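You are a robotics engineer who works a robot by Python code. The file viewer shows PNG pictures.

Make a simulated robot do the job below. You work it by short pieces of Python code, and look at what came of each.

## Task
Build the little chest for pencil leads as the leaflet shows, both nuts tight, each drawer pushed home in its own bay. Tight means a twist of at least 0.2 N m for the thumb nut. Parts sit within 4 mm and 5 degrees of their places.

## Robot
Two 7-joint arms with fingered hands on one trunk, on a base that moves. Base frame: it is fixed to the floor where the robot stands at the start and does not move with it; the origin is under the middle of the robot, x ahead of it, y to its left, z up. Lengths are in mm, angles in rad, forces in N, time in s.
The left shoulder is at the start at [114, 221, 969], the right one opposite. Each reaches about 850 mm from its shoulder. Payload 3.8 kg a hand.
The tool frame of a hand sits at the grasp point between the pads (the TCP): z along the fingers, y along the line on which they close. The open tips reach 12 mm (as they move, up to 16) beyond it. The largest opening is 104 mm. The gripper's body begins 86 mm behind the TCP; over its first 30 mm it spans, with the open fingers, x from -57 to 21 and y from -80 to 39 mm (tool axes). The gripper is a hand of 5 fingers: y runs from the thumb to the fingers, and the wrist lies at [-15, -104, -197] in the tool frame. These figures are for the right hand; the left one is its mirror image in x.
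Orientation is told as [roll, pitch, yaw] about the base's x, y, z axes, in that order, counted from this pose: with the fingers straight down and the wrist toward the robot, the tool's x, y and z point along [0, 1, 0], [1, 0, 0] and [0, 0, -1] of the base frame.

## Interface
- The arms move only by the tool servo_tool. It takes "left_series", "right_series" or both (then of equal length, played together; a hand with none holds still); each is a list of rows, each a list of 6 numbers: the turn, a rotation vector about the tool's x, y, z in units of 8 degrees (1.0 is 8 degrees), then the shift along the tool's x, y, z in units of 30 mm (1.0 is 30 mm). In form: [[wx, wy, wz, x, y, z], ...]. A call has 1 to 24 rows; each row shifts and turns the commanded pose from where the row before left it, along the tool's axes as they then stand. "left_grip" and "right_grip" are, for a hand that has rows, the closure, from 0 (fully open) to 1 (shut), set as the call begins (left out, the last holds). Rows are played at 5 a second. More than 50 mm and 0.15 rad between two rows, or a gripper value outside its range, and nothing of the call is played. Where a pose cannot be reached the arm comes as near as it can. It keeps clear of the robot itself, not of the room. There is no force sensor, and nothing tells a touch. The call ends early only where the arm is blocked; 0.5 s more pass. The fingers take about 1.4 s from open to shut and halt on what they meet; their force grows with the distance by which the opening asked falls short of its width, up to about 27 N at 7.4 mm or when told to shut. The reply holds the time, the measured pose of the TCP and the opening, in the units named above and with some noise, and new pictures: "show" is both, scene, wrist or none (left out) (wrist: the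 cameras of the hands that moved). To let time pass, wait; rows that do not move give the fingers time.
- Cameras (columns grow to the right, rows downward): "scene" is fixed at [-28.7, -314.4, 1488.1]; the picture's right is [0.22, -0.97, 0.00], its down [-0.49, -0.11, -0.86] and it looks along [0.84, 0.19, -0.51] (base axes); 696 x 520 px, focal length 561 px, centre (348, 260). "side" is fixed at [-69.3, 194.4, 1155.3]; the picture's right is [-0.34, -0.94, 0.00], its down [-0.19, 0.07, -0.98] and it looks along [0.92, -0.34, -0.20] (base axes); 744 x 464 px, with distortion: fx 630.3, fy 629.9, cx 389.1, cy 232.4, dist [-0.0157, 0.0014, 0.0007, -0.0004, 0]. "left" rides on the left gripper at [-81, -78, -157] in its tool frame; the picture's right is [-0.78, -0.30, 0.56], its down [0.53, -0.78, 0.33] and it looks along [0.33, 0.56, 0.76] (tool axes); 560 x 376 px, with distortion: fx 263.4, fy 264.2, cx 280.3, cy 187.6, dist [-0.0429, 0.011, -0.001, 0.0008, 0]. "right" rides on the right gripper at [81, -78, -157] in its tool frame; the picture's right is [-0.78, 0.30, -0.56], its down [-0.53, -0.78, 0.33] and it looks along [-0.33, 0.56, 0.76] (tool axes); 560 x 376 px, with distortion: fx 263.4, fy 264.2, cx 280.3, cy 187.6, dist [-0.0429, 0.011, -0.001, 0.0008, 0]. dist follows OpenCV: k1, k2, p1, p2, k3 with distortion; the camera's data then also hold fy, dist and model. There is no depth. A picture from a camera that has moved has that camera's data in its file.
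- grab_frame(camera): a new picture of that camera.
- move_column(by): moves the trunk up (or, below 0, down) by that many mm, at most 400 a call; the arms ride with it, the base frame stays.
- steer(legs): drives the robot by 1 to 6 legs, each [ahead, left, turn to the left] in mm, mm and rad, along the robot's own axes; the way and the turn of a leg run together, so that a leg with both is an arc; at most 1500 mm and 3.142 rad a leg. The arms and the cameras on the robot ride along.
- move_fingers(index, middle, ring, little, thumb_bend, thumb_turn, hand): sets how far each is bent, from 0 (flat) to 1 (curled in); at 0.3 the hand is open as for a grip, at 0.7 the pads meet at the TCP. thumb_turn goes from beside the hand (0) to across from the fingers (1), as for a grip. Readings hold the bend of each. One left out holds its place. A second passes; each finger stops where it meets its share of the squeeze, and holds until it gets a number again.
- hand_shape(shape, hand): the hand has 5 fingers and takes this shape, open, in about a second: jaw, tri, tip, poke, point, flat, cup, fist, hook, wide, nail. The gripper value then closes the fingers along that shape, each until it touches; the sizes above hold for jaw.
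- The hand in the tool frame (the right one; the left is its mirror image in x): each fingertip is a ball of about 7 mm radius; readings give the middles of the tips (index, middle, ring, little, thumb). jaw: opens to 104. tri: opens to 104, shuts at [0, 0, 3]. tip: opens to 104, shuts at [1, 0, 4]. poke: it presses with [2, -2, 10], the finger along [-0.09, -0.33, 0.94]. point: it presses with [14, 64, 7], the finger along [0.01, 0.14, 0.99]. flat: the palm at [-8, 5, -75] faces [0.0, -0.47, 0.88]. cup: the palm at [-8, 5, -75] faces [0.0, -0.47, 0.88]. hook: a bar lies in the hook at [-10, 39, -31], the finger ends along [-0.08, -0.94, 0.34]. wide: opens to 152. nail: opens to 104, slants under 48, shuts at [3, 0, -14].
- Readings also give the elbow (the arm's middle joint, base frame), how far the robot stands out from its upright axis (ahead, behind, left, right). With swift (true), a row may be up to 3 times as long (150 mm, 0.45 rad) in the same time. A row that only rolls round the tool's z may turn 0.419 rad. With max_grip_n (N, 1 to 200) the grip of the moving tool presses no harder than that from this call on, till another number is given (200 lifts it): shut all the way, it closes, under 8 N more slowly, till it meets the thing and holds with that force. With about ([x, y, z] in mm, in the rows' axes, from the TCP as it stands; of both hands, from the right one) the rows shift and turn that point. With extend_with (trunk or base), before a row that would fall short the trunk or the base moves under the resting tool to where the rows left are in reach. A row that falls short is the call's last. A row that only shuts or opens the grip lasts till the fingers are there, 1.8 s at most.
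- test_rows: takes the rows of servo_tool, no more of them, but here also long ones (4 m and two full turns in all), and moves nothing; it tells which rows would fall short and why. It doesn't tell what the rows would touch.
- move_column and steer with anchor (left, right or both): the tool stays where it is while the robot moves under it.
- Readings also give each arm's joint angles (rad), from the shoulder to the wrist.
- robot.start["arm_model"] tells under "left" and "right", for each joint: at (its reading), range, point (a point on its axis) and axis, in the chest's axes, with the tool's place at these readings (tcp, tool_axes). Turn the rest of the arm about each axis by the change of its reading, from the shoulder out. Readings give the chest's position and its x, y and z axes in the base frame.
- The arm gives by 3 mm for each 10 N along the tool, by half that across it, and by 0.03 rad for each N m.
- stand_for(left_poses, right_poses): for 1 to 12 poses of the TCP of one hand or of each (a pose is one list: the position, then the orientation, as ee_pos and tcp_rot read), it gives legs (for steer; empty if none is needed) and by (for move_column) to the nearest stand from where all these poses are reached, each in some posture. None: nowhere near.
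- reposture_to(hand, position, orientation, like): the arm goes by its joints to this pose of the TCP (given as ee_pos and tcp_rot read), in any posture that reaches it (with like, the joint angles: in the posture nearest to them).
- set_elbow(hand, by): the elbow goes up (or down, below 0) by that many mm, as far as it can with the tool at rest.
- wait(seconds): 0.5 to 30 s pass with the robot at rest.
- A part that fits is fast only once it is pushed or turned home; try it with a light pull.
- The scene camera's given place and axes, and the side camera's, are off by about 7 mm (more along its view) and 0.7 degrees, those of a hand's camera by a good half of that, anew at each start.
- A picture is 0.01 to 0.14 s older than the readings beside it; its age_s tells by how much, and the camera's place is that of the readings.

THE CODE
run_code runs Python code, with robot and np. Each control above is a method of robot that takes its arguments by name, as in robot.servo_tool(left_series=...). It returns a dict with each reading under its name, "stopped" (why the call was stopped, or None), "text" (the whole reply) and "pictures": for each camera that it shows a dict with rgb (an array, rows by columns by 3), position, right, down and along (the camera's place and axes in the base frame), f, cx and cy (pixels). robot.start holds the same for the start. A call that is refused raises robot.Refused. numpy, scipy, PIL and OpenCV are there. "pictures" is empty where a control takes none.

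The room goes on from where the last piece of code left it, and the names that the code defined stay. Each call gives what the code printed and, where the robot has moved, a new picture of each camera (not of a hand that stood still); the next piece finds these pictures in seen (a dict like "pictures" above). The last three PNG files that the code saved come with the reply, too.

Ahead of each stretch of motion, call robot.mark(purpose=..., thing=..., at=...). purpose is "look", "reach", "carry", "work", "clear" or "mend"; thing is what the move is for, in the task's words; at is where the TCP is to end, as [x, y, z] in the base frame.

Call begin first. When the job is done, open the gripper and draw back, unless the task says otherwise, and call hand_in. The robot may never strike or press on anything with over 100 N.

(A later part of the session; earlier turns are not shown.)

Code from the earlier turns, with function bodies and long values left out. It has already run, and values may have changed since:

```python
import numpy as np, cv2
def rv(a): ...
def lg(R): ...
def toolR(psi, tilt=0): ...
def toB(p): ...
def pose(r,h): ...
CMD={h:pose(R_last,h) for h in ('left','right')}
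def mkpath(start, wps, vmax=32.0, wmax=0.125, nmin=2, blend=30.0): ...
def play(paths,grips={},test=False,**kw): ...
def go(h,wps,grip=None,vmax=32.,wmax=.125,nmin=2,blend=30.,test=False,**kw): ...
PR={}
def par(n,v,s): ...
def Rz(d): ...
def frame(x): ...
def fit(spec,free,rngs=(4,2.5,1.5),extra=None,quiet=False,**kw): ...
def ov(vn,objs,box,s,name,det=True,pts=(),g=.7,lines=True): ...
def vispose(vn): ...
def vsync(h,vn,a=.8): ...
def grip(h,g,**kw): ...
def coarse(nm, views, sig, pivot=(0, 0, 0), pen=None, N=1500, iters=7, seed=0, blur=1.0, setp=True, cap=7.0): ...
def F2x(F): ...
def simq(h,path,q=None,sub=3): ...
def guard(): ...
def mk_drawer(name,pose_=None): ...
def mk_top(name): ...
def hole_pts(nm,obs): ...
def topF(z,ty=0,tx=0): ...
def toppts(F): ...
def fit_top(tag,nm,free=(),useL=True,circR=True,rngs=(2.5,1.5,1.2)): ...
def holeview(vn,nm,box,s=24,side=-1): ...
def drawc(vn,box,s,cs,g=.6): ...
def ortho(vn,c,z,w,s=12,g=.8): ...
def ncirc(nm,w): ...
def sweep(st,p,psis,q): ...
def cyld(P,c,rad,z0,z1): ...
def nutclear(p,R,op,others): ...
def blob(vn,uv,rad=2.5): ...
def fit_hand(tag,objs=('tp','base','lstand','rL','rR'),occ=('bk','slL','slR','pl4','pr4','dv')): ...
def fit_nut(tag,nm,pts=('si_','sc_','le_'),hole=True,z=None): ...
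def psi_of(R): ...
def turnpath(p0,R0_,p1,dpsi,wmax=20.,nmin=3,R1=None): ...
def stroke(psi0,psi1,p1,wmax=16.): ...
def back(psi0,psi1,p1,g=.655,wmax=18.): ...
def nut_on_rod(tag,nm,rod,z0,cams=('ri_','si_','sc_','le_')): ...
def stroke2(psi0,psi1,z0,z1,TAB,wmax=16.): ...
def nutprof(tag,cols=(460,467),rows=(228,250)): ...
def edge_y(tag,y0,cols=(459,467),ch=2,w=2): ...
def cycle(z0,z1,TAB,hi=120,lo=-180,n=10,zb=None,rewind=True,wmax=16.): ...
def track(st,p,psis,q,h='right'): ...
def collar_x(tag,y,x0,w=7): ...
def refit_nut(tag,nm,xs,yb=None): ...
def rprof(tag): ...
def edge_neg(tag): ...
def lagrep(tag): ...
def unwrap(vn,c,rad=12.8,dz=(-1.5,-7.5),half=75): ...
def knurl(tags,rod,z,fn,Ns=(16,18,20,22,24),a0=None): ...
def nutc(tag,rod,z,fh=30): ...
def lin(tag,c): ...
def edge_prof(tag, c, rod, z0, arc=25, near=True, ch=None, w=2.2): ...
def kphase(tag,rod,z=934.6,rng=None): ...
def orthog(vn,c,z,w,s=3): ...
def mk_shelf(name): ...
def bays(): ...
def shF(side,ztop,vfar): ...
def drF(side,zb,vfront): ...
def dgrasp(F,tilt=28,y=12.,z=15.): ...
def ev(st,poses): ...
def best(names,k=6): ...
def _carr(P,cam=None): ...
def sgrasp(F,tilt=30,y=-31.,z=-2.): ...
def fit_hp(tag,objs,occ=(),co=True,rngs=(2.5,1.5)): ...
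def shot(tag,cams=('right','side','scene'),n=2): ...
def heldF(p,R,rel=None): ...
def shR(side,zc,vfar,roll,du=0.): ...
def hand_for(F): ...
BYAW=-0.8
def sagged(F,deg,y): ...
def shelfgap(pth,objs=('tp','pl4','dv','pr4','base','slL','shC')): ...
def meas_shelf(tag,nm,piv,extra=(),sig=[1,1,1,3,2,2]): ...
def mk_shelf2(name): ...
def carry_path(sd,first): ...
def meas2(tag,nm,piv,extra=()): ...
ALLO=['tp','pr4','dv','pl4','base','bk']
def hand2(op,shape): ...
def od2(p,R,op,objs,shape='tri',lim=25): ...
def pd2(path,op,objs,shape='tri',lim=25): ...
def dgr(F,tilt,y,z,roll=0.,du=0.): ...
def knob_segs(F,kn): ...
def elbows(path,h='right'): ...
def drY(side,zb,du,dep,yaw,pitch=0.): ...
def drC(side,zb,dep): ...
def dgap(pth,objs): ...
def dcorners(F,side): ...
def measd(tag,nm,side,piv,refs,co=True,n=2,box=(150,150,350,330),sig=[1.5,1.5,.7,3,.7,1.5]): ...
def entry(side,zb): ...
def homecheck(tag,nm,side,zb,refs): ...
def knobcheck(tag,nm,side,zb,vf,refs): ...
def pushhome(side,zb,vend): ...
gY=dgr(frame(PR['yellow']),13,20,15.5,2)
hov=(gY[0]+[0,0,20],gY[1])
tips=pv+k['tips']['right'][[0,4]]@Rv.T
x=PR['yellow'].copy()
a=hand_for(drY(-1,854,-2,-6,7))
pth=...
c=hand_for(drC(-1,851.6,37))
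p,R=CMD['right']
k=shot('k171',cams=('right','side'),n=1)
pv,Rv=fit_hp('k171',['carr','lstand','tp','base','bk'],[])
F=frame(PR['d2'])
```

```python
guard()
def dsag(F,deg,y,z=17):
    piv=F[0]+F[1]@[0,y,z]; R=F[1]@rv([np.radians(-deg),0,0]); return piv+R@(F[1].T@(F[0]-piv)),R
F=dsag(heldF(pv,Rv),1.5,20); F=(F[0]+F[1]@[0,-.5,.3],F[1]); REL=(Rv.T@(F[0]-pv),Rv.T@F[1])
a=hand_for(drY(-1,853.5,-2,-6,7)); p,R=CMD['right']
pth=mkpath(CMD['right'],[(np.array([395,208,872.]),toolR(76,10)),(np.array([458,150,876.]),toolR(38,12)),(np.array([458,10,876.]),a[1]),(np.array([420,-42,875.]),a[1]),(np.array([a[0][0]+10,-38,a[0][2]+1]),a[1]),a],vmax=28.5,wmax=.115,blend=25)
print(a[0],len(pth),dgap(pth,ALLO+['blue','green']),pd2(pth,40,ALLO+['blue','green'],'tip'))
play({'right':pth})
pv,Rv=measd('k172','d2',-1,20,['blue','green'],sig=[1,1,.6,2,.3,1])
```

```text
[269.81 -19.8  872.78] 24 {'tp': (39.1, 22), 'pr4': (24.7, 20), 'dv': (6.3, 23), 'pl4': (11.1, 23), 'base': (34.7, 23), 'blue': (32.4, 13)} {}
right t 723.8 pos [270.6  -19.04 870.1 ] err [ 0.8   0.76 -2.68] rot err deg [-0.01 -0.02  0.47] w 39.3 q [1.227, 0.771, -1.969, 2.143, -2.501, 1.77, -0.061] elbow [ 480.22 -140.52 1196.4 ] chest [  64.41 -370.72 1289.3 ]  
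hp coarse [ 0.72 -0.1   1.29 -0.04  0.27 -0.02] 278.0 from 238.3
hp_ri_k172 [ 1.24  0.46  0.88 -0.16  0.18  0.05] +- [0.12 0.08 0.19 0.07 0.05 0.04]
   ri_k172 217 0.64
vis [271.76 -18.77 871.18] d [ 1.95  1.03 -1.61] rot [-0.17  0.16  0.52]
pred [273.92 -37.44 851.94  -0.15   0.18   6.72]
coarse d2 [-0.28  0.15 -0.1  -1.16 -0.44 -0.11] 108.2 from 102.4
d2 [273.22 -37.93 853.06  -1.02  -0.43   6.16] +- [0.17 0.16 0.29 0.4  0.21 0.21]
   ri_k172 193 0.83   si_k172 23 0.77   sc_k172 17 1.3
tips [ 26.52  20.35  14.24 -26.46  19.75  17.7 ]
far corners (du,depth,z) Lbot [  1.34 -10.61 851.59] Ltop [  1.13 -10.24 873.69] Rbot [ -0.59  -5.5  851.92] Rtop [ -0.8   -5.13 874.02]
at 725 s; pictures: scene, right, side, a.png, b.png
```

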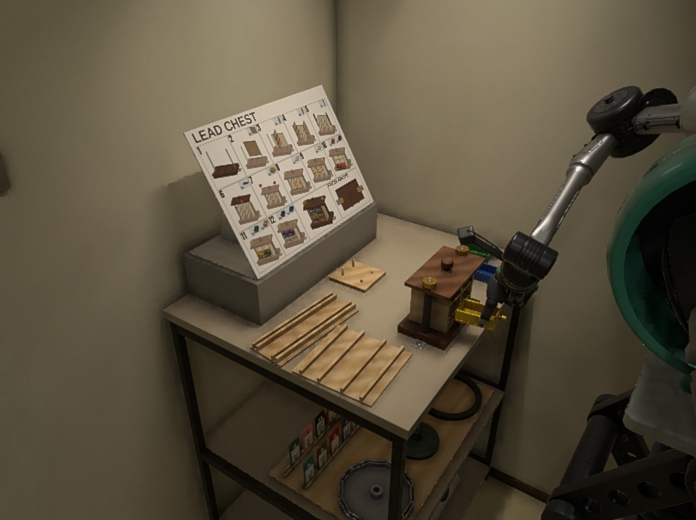

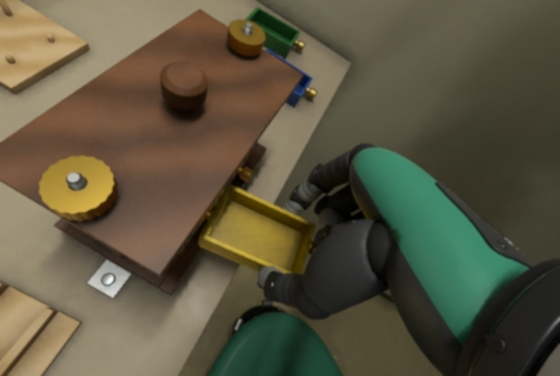

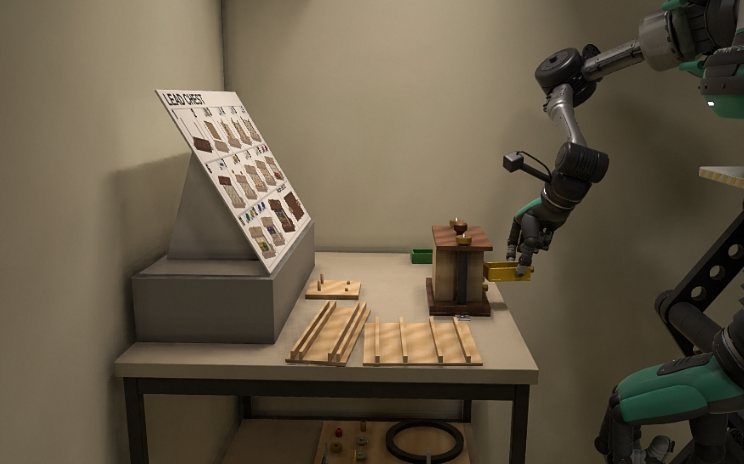

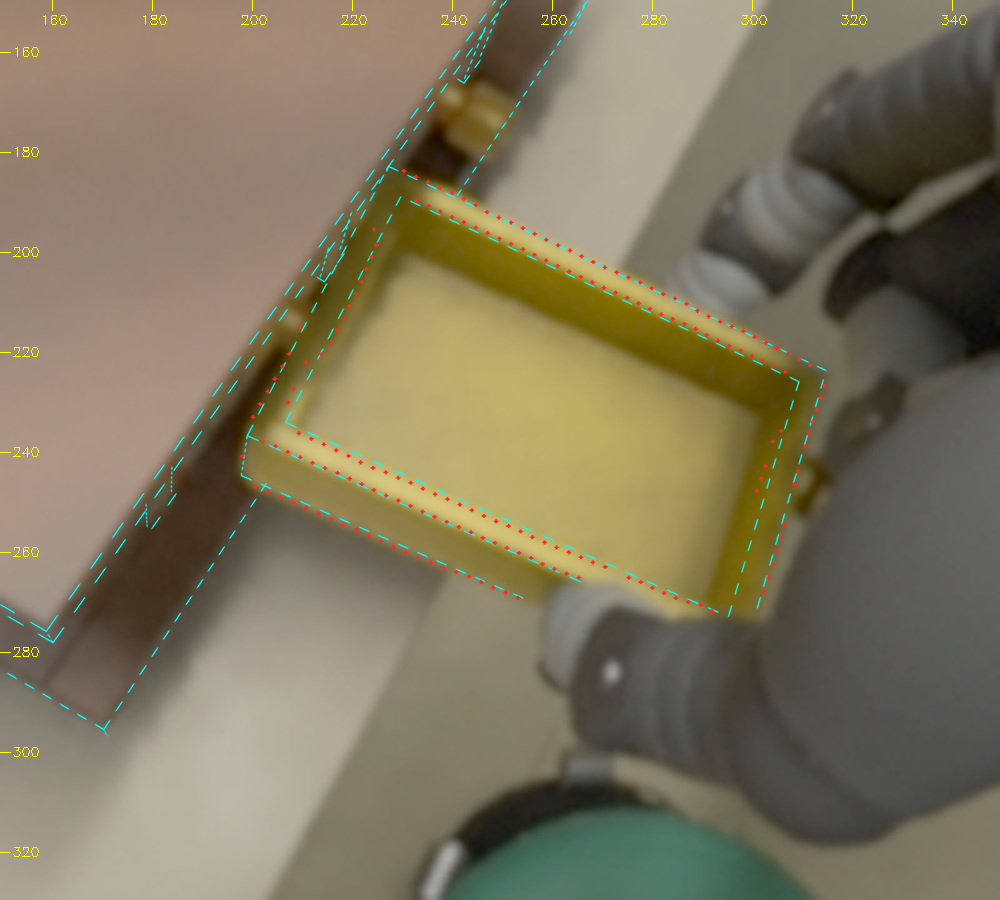

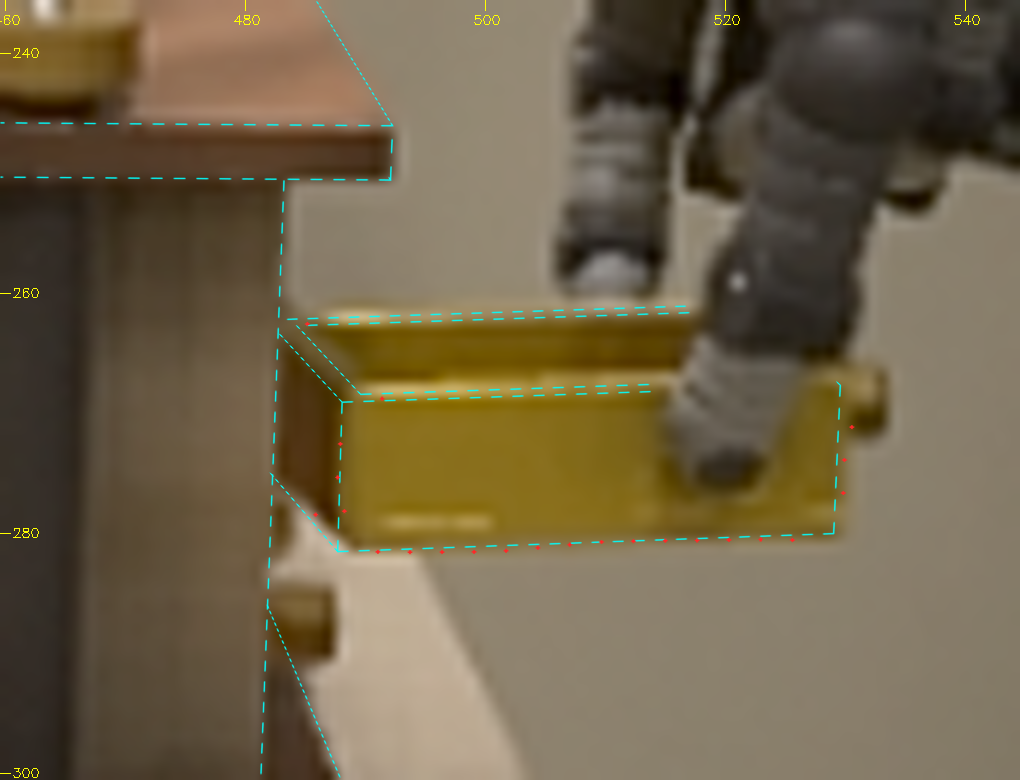

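```python
guard()
x=PR['d2'].copy(); x[4]=-.2; x[0]+=.2; x[5]+=.2; F=frame(x); dcorners(F,-1)
REL=(Rv.T@(F[0]-pv),Rv.T@F[1]); vsync('right','ri_k172',1.)
E_=entry(-1,853.1); E_=[hand_for(drY(-1,853.1,-2,-4.5,7))]+E_
play({'right':E_})
pv,Rv=measd('k173','d3',-1,20,['blue','green'],co=False,n=1,sig=[1,1,.7,2,.3,1])
```

```text
far corners (du,depth,z) Lbot [  1.3  -10.71 851.68] Ltop [  1.17 -10.33 873.78] Rbot [ -0.65  -5.45 851.83] Rtop [ -0.78  -5.07 873.93]
right t 727.5 pos [267.15   2.2  872.4 ] err [ 0.5  -0.95  0.84] rot err deg [ 0.09 -0.39  0.01] w 39.2 q [1.236, 0.714, -1.93, 2.053, -2.426, 1.778, -0.01] elbow [ 467.4  -127.06 1194.3 ] chest [  64.26 -370.88 1289.6 ]  
hp coarse [-0.15  0.78 -0.26  0.08  0.08 -0.32] 222.3 from 203.7
hp_ri_k173 [ 0.25  0.74 -0.22 -0.11  0.05 -0.26] +- [0.1  0.09 0.19 0.08 0.05 0.04]
   ri_k173 251 0.42
vis [267.17   2.96 872.13] d [ 0.53 -0.18  0.57] rot [-0.08 -0.32 -0.4 ]
pred [266.85 -15.96 853.69  -0.08  -0.31   0.3 ]
d3 [266.92 -16.71 853.57  -0.23  -0.2    0.52] +- [0.23 0.19 0.36 0.63 0.23 0.37]
   ri_k173 98 1.02   si_k173 15 0.32   sc_k173 16 0.89
tips [ 26.32  20.89  14.57 -26.3   21.49  17.42]
far corners (du,depth,z) Lbot [  1.72  13.21 853.2 ] Ltop [  1.64  13.29 875.3 ] Rbot [  0.11  13.99 853.36] Rtop [  0.03  14.07 875.46]
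at 728 s; pictures: scene, right, side, a.png, b.png
```

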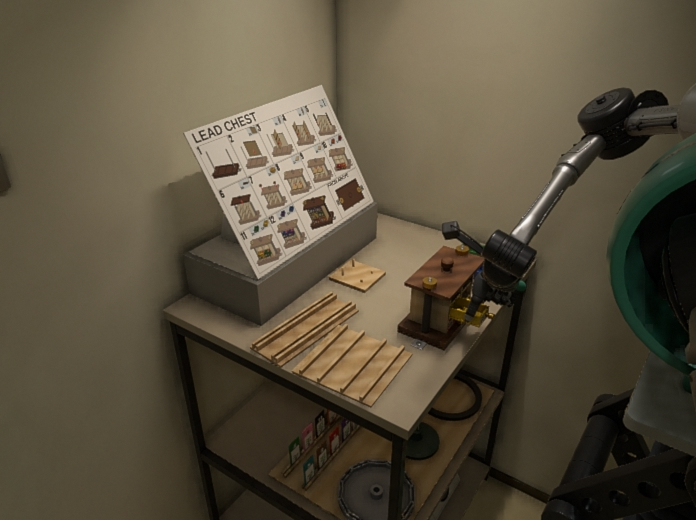

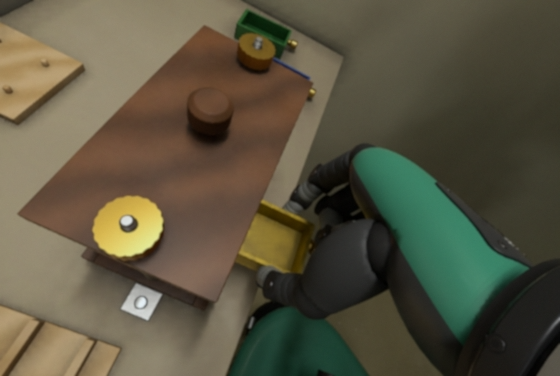

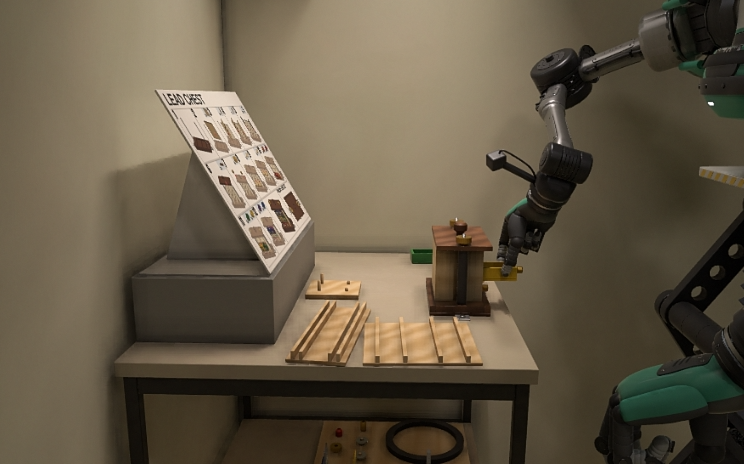

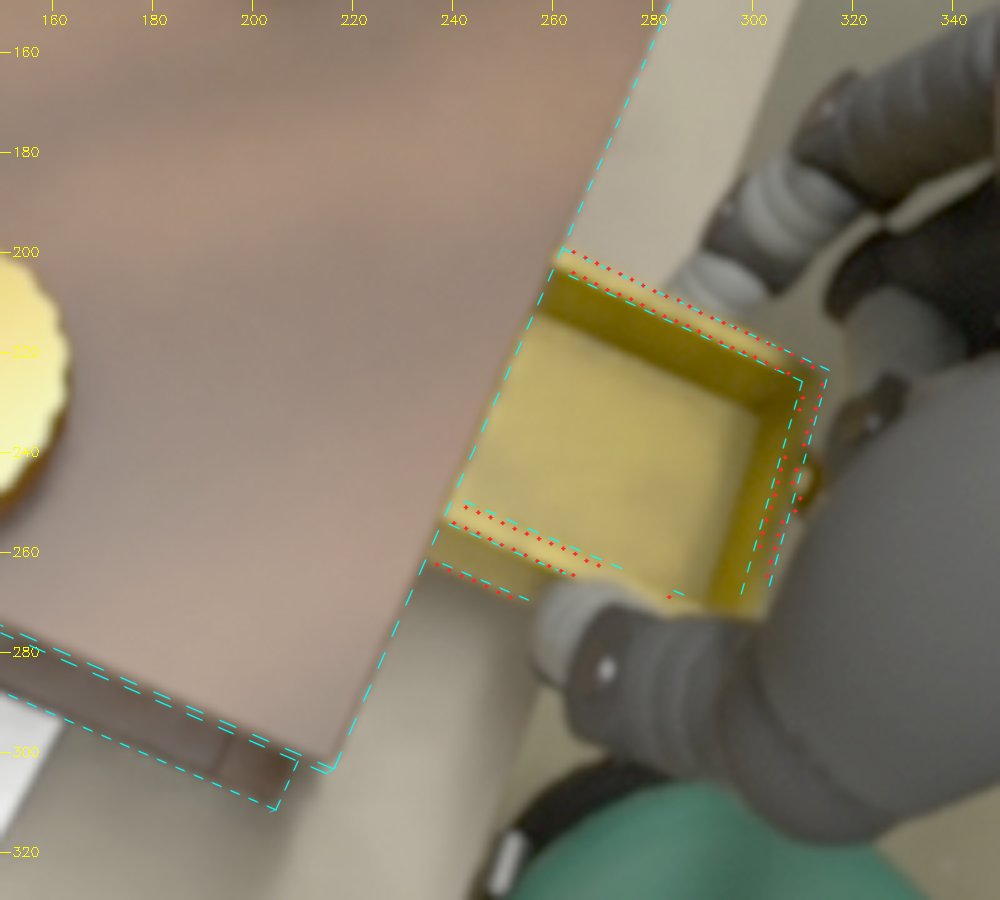

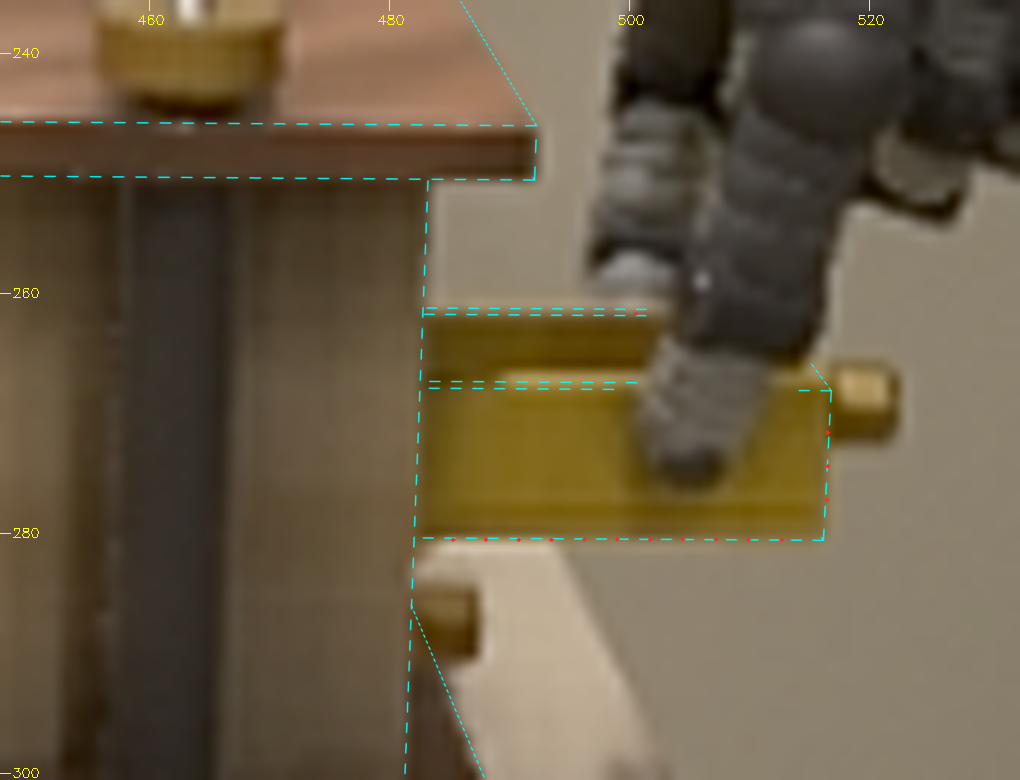

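```python
guard()
F=frame(.5*(PR['d3']+F2x(heldF(pv,Rv)))); REL=(Rv.T@(F[0]-pv),Rv.T@F[1]); vsync('right','ri_k173',.8)
for dep in (37,39,41): h_=hand_for(drY(-1,852.4,-.8,dep,0,1.)); print(dep,h_[0],od2(*h_,40,ALLO,'tip'))
w=[hand_for(drC(-1,852.8,27)),hand_for(drY(-1,852.5,-.8,39.5,0,1.))]
go('right',w,vmax=7,blend=4)
k=shot('k174',cams=('side',),n=1)
par('d3',F2x(heldF(*CMD['right'])),[.3,2,1,2,.5,.5]); print(PR['d3'])
fit({'si_k174':(['d3'],['tp','pl4','base'])},['d3'],rngs=(2,1.5))
ov('si_k174',['d3','base','tp','pl4'],(450,220,535,290),12,'b.png');
```

```text
37 [265.43  25.74 870.01] {'tp': 6.6, 'dv': 7.3, 'pl4': 8.9}
39 [265.46  27.74 870.01] {'tp': 4.9, 'dv': 5.3, 'pl4': 6.9}
41 [265.48  29.74 870.01] {'tp': 3.0, 'dv': 3.3, 'pl4': 4.9}
right t 729.6 pos [264.38  28.17 870.3 ] err [-1.09 -0.07  0.19] rot err deg [ 0.1  -0.11  0.13] w 39.0 q [1.239, 0.679, -1.906, 1.97, -2.414, 1.759, -0.024] elbow [ 459.18 -119.35 1194.  ] chest [  64.67 -370.84 1289.6 ]  
[264.69   9.33 851.23   1.    -0.    -0.8 ]
d3 [264.69   8.03 851.55   0.76   0.03  -0.76] +- [0.3  0.54 0.48 1.3  0.49 0.5 ]
   si_k174 9 0.31
at 730 s; pictures: scene, right, side, b.png
```

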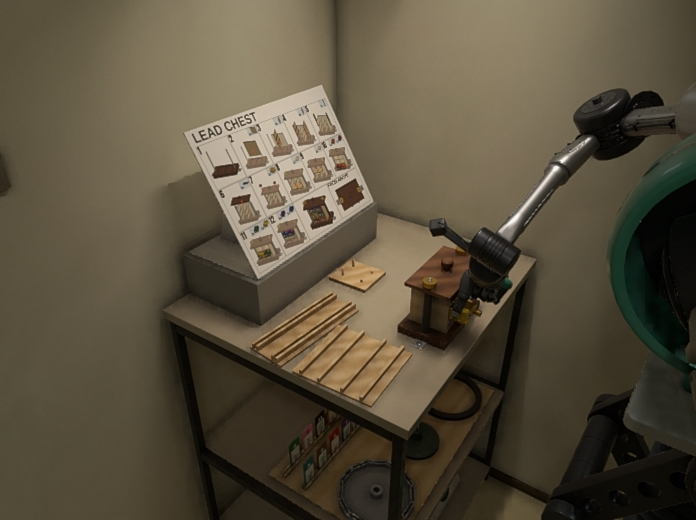

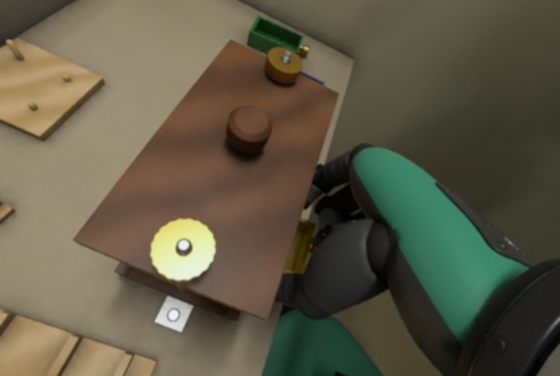

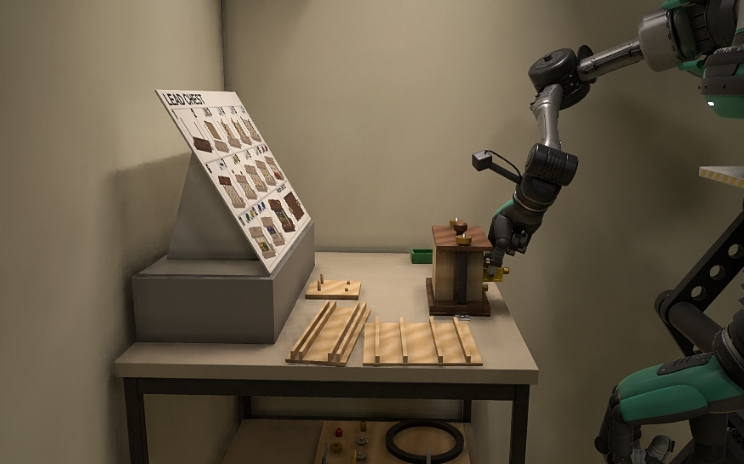

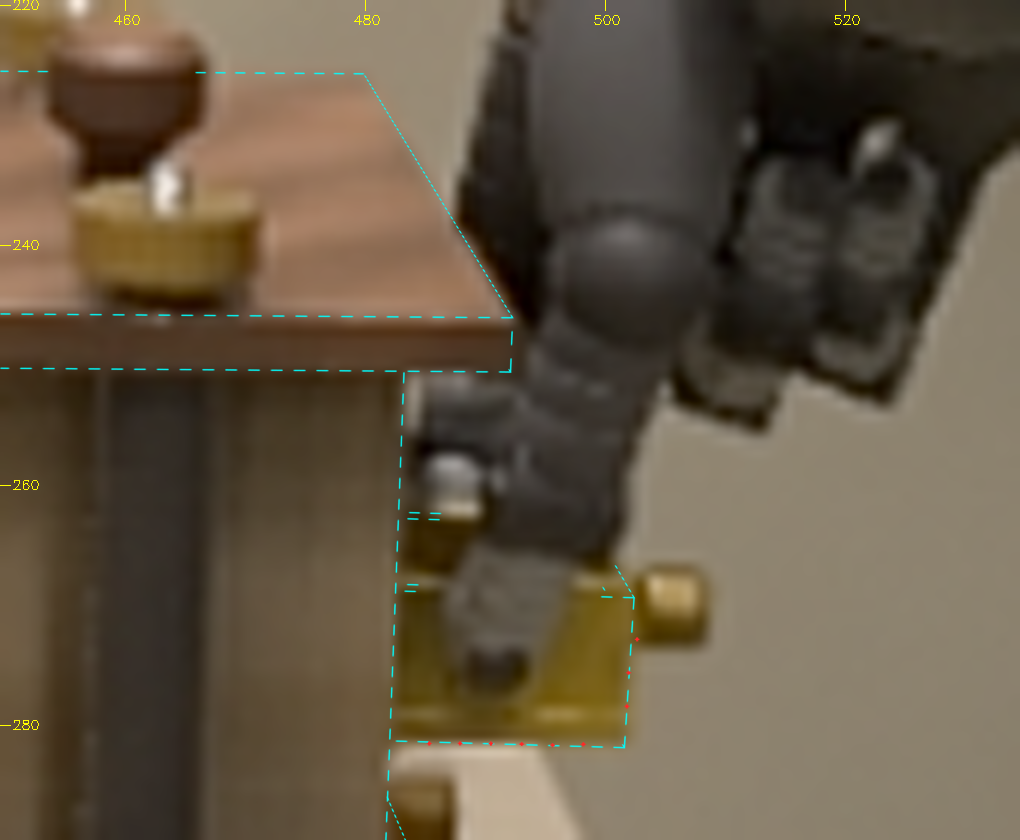

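```python
guard()
p,R=CMD['right']; Rp=Rz(BYAW)@toolR(0,28)
robot.mark(purpose='work',thing='yellow drawer (push it home)',at=toB([274,20,866.5]))
grip('right',.5)
go('right',[(p+[0,-30,-1],R@rv(lg(R.T@Rp)*.7)),(np.array([273.0,-21,866.]),Rp)],vmax=15,blend=8)
pv,Rv=knobcheck('k175','d3',-1,851.2,8.5,['blue','green'])
```

```text
grip 52.3 [  0.7  32.7   3.5  -7.7  -4.5 -47.6  -0.5 -34.1   3.3] 
right t 733.3 pos [270.43 -21.99 865.  ] err [-2.57 -0.99 -1.  ] rot err deg [ 0.19  0.05 -0.07] w 52.3 q [1.29, 0.635, -2.162, 2.129, -2.562, 1.84, 0.346] elbow [ 452.65 -113.89 1197.  ] chest [  65.77 -370.64 1288.5 ]  
hp coarse [ 2.41  0.33  0.48 -0.02 -0.   -0.07] 254.0 from 171.2
hp_ri_k175 [ 2.29  0.7   0.72  0.14  0.03 -0.15] +- [0.08 0.09 0.16 0.05 0.04 0.04]
   ri_k175 387 0.75
vis [272.7  -21.24 865.67] d [-0.3  -0.24 -0.33] rot [ 0.33  0.03 -0.22]
coarse d3 [-0.3   0.21 -0.13  0.77 -0.06 -0.09] 77.5 from 74.8
d3 [264.06   8.84 851.78   1.89  -0.24  -0.88] +- [0.14 0.15 0.26 0.37 0.21 0.25]
   ri_k175 127 0.98   si_k175 11 1.09
knob end [272.47  -6.66 862.82] tips [305.43 -19.55 862.9  238.62 -19.51 862.54]
at 734 s; pictures: scene, right, side, a.png
```

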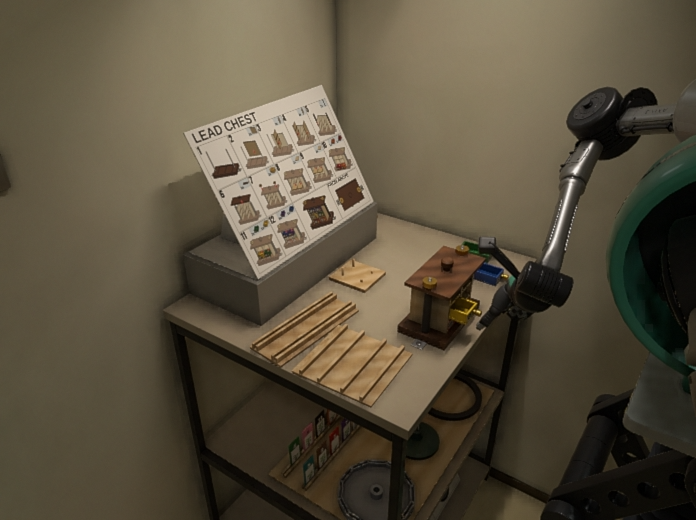

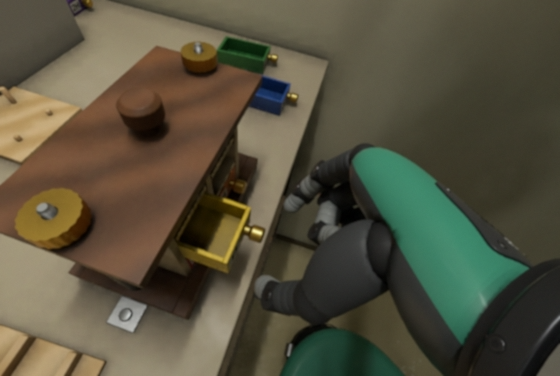

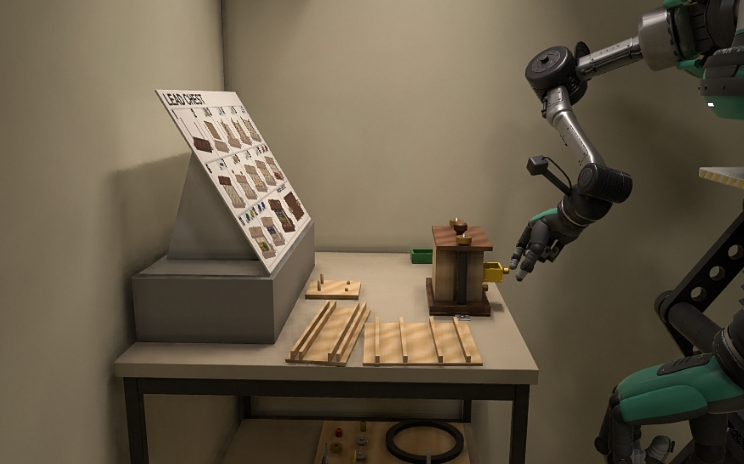

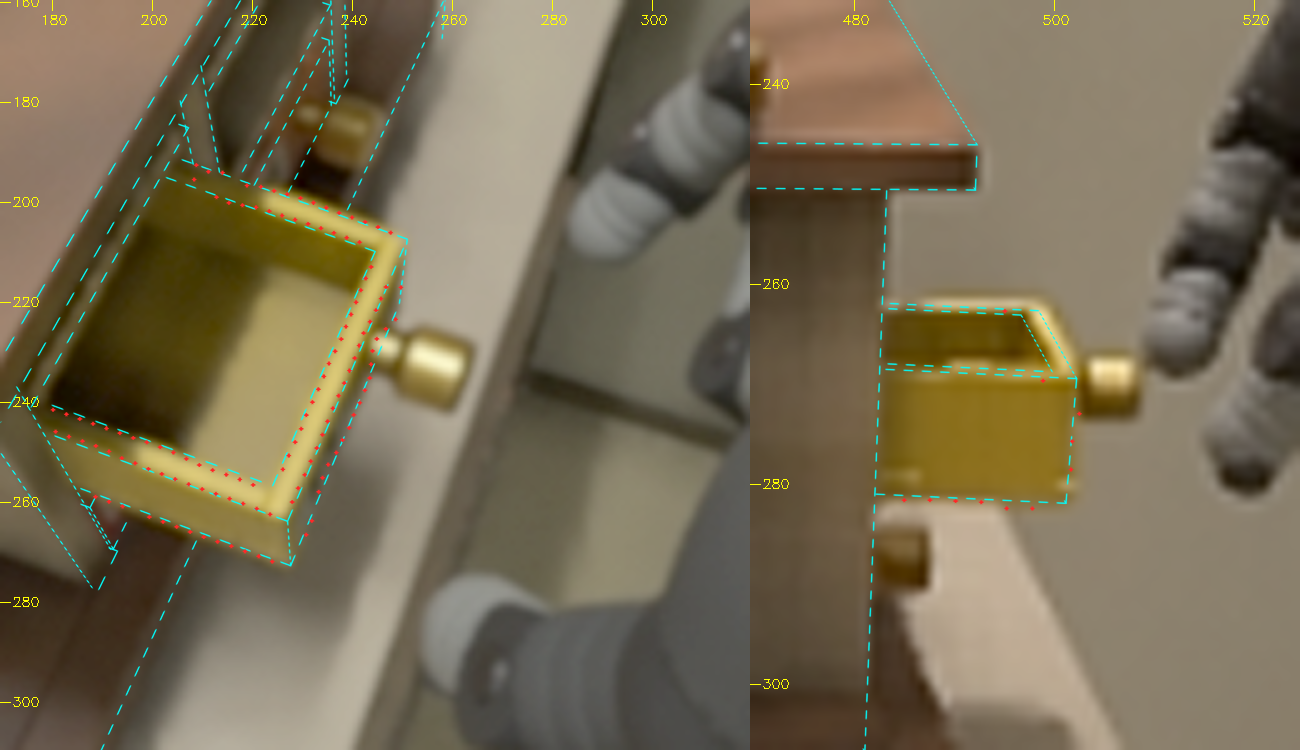

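```python
guard()
vsync('right','ri_k175',.9)
pushhome(-1,851.0,23.0)
pv,Rv=homecheck('k176','yellow_in',-1,851.2,['blue','green'])
```

```text
right t 738.1 pos [273.17  21.21 865.6 ] err [-0.73 -1.79 -0.7 ] rot err deg [-0.05 -0.15 -0.05] w 3.4 q [1.323, 0.62, -2.122, 2.018, -2.525, 1.766, 0.248] elbow [ 448.17 -109.05 1203.2 ] chest [  65.74 -370.86 1288.6 ]  
hp coarse [ 1.08  0.33  0.99 -0.1   0.22 -0.03] 271.2 from 206.2
hp_ri_k176 [ 1.31  0.32  0.93 -0.08  0.08 -0.01] +- [0.08 0.08 0.16 0.07 0.04 0.04]
   ri_k176 210 0.87
vis [274.46  21.57 866.53] d [ 0.56 -1.43  0.23] rot [-0.15 -0.01  0.03]
tips [283.91  24.28 863.3  264.59  23.19 864.25] [ 1.   9.4  4.2  0.2 -9.9  2.7]
at 739 s; pictures: scene, right, side, a.png
```

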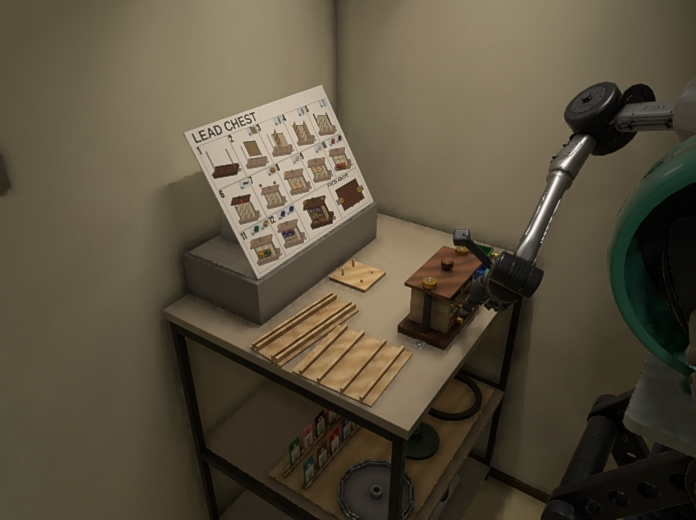

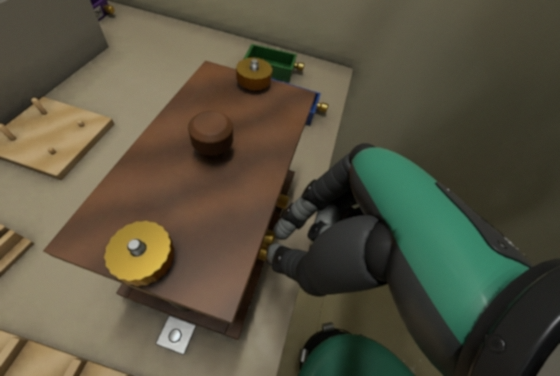

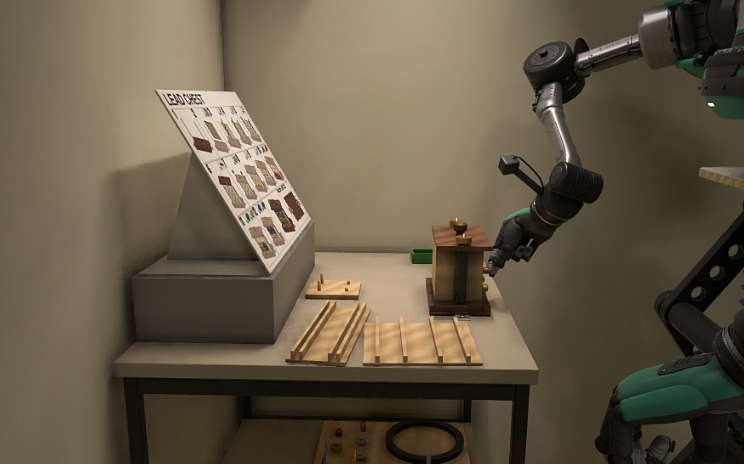

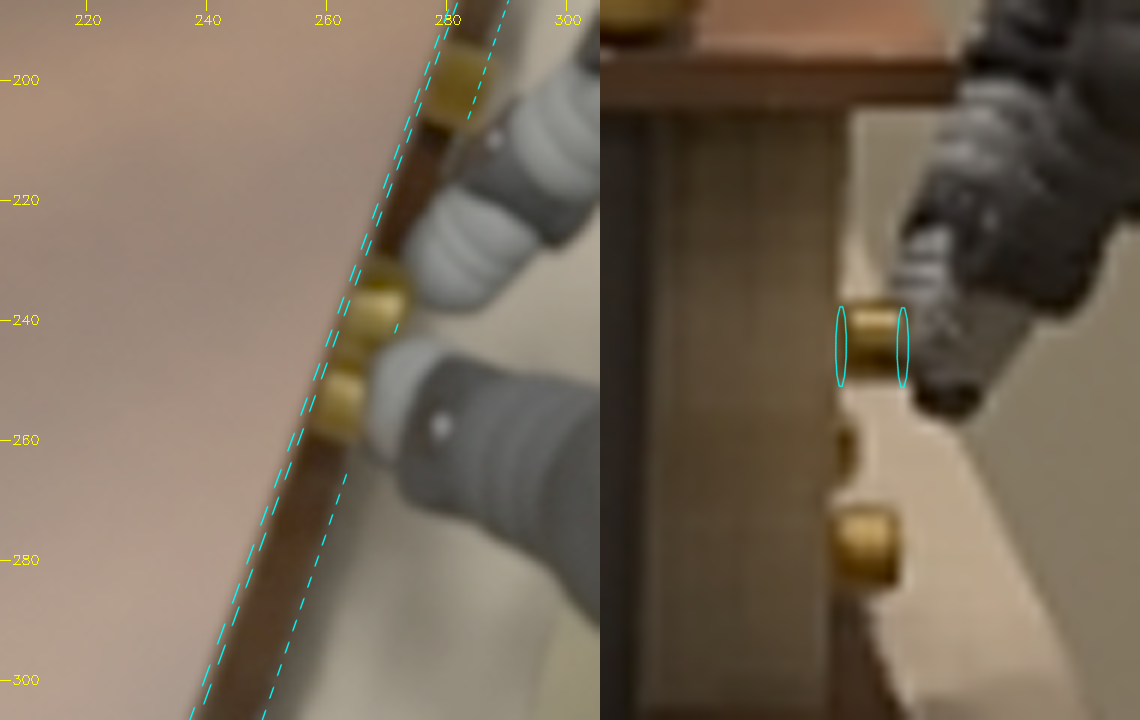

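```python
import inspect
guard()
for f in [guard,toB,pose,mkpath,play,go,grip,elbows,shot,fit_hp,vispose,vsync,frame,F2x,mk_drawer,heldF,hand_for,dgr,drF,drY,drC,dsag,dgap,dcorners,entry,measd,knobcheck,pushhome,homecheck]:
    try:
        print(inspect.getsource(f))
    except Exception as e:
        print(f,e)
```

```text
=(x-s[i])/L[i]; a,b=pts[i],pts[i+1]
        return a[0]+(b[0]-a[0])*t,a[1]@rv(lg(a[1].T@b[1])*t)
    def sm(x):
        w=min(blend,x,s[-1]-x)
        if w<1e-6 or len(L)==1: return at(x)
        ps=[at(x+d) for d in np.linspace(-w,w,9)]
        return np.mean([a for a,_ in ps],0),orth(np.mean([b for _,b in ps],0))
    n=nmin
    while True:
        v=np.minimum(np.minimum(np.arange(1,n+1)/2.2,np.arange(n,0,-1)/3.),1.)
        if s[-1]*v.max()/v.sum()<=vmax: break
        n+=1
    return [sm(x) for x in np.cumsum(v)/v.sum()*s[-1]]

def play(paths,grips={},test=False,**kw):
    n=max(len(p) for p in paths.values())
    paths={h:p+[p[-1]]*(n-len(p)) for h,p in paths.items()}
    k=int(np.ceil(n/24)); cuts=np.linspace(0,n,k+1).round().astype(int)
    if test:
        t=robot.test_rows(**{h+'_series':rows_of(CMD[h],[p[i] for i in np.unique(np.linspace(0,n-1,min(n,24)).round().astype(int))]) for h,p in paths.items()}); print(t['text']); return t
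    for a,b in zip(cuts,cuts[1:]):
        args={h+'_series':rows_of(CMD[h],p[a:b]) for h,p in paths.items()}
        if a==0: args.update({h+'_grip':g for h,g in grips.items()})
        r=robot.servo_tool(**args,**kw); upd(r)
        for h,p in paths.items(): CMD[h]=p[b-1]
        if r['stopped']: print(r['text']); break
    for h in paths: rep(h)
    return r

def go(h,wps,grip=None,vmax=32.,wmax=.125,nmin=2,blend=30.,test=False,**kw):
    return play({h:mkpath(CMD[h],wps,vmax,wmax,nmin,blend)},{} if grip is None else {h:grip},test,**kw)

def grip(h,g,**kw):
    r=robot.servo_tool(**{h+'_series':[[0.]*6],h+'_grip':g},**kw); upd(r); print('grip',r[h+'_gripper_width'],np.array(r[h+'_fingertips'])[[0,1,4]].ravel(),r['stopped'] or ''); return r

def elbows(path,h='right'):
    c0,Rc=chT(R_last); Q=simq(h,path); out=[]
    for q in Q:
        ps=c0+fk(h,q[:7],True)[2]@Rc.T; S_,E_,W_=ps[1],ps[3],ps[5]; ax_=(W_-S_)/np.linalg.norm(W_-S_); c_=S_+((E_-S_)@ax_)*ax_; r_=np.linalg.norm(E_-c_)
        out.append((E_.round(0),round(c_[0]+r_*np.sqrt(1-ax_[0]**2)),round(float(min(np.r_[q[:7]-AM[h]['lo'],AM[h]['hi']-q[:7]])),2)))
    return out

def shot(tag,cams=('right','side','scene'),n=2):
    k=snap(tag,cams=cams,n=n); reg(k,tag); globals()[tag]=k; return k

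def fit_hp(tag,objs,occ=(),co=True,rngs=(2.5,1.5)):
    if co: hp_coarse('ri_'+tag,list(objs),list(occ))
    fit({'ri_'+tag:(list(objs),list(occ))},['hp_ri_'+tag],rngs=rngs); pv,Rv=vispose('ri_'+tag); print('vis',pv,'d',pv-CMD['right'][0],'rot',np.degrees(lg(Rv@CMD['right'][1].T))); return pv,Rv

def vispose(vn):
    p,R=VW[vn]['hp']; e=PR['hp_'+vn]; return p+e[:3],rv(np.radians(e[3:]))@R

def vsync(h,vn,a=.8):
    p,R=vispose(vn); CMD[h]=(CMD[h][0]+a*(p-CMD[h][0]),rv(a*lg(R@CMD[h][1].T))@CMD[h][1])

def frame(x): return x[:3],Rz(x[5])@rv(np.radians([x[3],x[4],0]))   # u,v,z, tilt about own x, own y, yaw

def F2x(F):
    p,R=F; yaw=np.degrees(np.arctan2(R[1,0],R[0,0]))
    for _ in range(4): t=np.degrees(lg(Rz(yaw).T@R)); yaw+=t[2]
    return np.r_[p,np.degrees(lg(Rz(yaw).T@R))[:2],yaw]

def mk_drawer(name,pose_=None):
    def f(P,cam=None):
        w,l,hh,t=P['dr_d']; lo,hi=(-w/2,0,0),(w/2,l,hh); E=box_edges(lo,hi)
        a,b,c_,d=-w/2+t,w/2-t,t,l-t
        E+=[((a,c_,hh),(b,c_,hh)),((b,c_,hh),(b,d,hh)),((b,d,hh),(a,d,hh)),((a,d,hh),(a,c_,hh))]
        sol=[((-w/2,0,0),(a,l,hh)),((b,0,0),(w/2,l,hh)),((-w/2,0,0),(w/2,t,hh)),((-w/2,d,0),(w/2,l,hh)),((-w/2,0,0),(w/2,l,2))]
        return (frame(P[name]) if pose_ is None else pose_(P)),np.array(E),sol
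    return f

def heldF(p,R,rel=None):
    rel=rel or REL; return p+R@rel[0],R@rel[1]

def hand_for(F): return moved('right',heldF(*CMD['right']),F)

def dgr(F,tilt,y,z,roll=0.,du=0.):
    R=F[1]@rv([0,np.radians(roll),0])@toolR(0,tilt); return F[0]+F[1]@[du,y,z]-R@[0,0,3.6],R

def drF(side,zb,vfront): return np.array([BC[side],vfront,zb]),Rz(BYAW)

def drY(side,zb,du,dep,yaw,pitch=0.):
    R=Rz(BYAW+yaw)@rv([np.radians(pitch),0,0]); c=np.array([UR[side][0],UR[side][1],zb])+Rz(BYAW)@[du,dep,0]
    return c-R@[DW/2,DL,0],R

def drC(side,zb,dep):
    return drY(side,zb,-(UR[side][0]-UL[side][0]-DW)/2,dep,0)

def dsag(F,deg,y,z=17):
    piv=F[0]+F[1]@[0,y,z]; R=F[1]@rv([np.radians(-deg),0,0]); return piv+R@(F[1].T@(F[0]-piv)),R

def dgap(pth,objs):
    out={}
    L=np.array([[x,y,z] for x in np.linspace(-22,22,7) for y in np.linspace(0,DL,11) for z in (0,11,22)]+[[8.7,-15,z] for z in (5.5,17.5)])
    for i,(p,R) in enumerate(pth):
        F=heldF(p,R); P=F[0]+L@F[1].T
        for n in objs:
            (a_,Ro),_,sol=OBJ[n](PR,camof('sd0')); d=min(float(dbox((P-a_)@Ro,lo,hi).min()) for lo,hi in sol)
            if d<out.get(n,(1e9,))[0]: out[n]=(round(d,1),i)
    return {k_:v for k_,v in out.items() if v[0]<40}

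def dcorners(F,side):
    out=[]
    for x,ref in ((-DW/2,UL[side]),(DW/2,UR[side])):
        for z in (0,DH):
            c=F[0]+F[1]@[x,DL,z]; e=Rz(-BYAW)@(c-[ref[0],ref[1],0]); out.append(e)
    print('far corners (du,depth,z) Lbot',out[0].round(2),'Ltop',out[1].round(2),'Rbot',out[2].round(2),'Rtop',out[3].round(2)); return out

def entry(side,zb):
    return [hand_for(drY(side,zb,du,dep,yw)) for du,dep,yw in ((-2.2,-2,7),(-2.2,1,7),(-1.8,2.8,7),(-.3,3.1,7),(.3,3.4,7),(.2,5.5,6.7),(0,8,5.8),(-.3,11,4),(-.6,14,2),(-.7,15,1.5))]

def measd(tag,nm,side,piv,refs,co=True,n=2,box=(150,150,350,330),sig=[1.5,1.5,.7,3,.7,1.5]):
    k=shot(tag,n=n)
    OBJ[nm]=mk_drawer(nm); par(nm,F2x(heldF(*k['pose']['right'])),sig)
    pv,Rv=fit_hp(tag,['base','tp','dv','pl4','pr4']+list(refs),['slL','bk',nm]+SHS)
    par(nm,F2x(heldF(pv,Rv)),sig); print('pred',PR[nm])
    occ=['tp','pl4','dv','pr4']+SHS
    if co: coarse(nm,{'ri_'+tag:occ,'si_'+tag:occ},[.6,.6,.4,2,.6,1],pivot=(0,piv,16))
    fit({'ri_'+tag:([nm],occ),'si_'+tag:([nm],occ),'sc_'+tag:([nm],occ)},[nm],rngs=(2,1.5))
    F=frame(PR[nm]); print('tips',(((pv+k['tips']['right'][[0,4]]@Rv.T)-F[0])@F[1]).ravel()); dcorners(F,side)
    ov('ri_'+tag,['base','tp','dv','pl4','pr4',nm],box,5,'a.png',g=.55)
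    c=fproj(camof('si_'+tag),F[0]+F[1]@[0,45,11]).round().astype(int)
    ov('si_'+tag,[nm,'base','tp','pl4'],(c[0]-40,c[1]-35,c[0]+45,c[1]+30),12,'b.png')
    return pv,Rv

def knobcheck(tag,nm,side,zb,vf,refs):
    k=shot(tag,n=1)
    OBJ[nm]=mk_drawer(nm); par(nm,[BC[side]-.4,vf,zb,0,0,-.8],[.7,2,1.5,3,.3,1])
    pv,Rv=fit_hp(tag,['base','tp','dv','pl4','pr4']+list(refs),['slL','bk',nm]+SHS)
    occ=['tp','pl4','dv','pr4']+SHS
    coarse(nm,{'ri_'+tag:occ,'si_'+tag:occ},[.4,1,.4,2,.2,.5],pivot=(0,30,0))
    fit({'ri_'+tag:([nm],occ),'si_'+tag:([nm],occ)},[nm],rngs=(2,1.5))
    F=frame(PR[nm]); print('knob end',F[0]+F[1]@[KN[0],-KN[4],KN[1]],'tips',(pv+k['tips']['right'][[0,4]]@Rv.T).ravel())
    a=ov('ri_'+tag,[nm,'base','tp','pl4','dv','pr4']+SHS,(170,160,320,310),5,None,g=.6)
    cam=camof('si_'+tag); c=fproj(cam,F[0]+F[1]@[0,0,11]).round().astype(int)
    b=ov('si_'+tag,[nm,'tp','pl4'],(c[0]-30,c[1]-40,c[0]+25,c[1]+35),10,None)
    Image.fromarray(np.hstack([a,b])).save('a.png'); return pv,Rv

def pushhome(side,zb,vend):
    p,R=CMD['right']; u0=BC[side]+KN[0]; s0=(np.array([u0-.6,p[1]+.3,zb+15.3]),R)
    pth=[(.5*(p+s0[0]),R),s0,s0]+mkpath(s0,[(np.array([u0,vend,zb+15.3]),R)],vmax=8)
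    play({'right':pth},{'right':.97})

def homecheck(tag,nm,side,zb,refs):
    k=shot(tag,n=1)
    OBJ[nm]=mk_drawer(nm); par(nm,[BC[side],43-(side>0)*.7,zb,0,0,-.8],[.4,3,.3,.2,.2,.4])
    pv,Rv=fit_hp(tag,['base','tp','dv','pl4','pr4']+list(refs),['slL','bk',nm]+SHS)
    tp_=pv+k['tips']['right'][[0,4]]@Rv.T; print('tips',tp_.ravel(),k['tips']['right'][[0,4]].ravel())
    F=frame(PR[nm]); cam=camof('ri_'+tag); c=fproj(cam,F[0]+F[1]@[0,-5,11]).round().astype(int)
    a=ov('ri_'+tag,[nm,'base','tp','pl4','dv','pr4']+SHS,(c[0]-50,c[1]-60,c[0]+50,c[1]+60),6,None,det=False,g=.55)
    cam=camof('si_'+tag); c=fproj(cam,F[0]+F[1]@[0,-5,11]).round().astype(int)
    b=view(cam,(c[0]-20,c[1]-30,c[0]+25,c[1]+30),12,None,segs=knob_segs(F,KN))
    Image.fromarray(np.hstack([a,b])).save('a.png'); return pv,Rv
at 739 s; pictures: none, as the robot has not moved
```

```python
from PIL import Image
a=robot.grab_frame(camera='scene'); b=robot.grab_frame(camera='side')
def _rgb(r,c):
    return r['pictures'][c]['rgb'] if 'pictures' in r else r['rgb']
Image.fromarray(_rgb(a,'scene')).resize((1392,1040),Image.LANCZOS).save('a.png')
Image.fromarray(_rgb(b,'side')).resize((1488,928),Image.LANCZOS).save('b.png')
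```

```text
at 739 s; pictures: a.png, b.png
```

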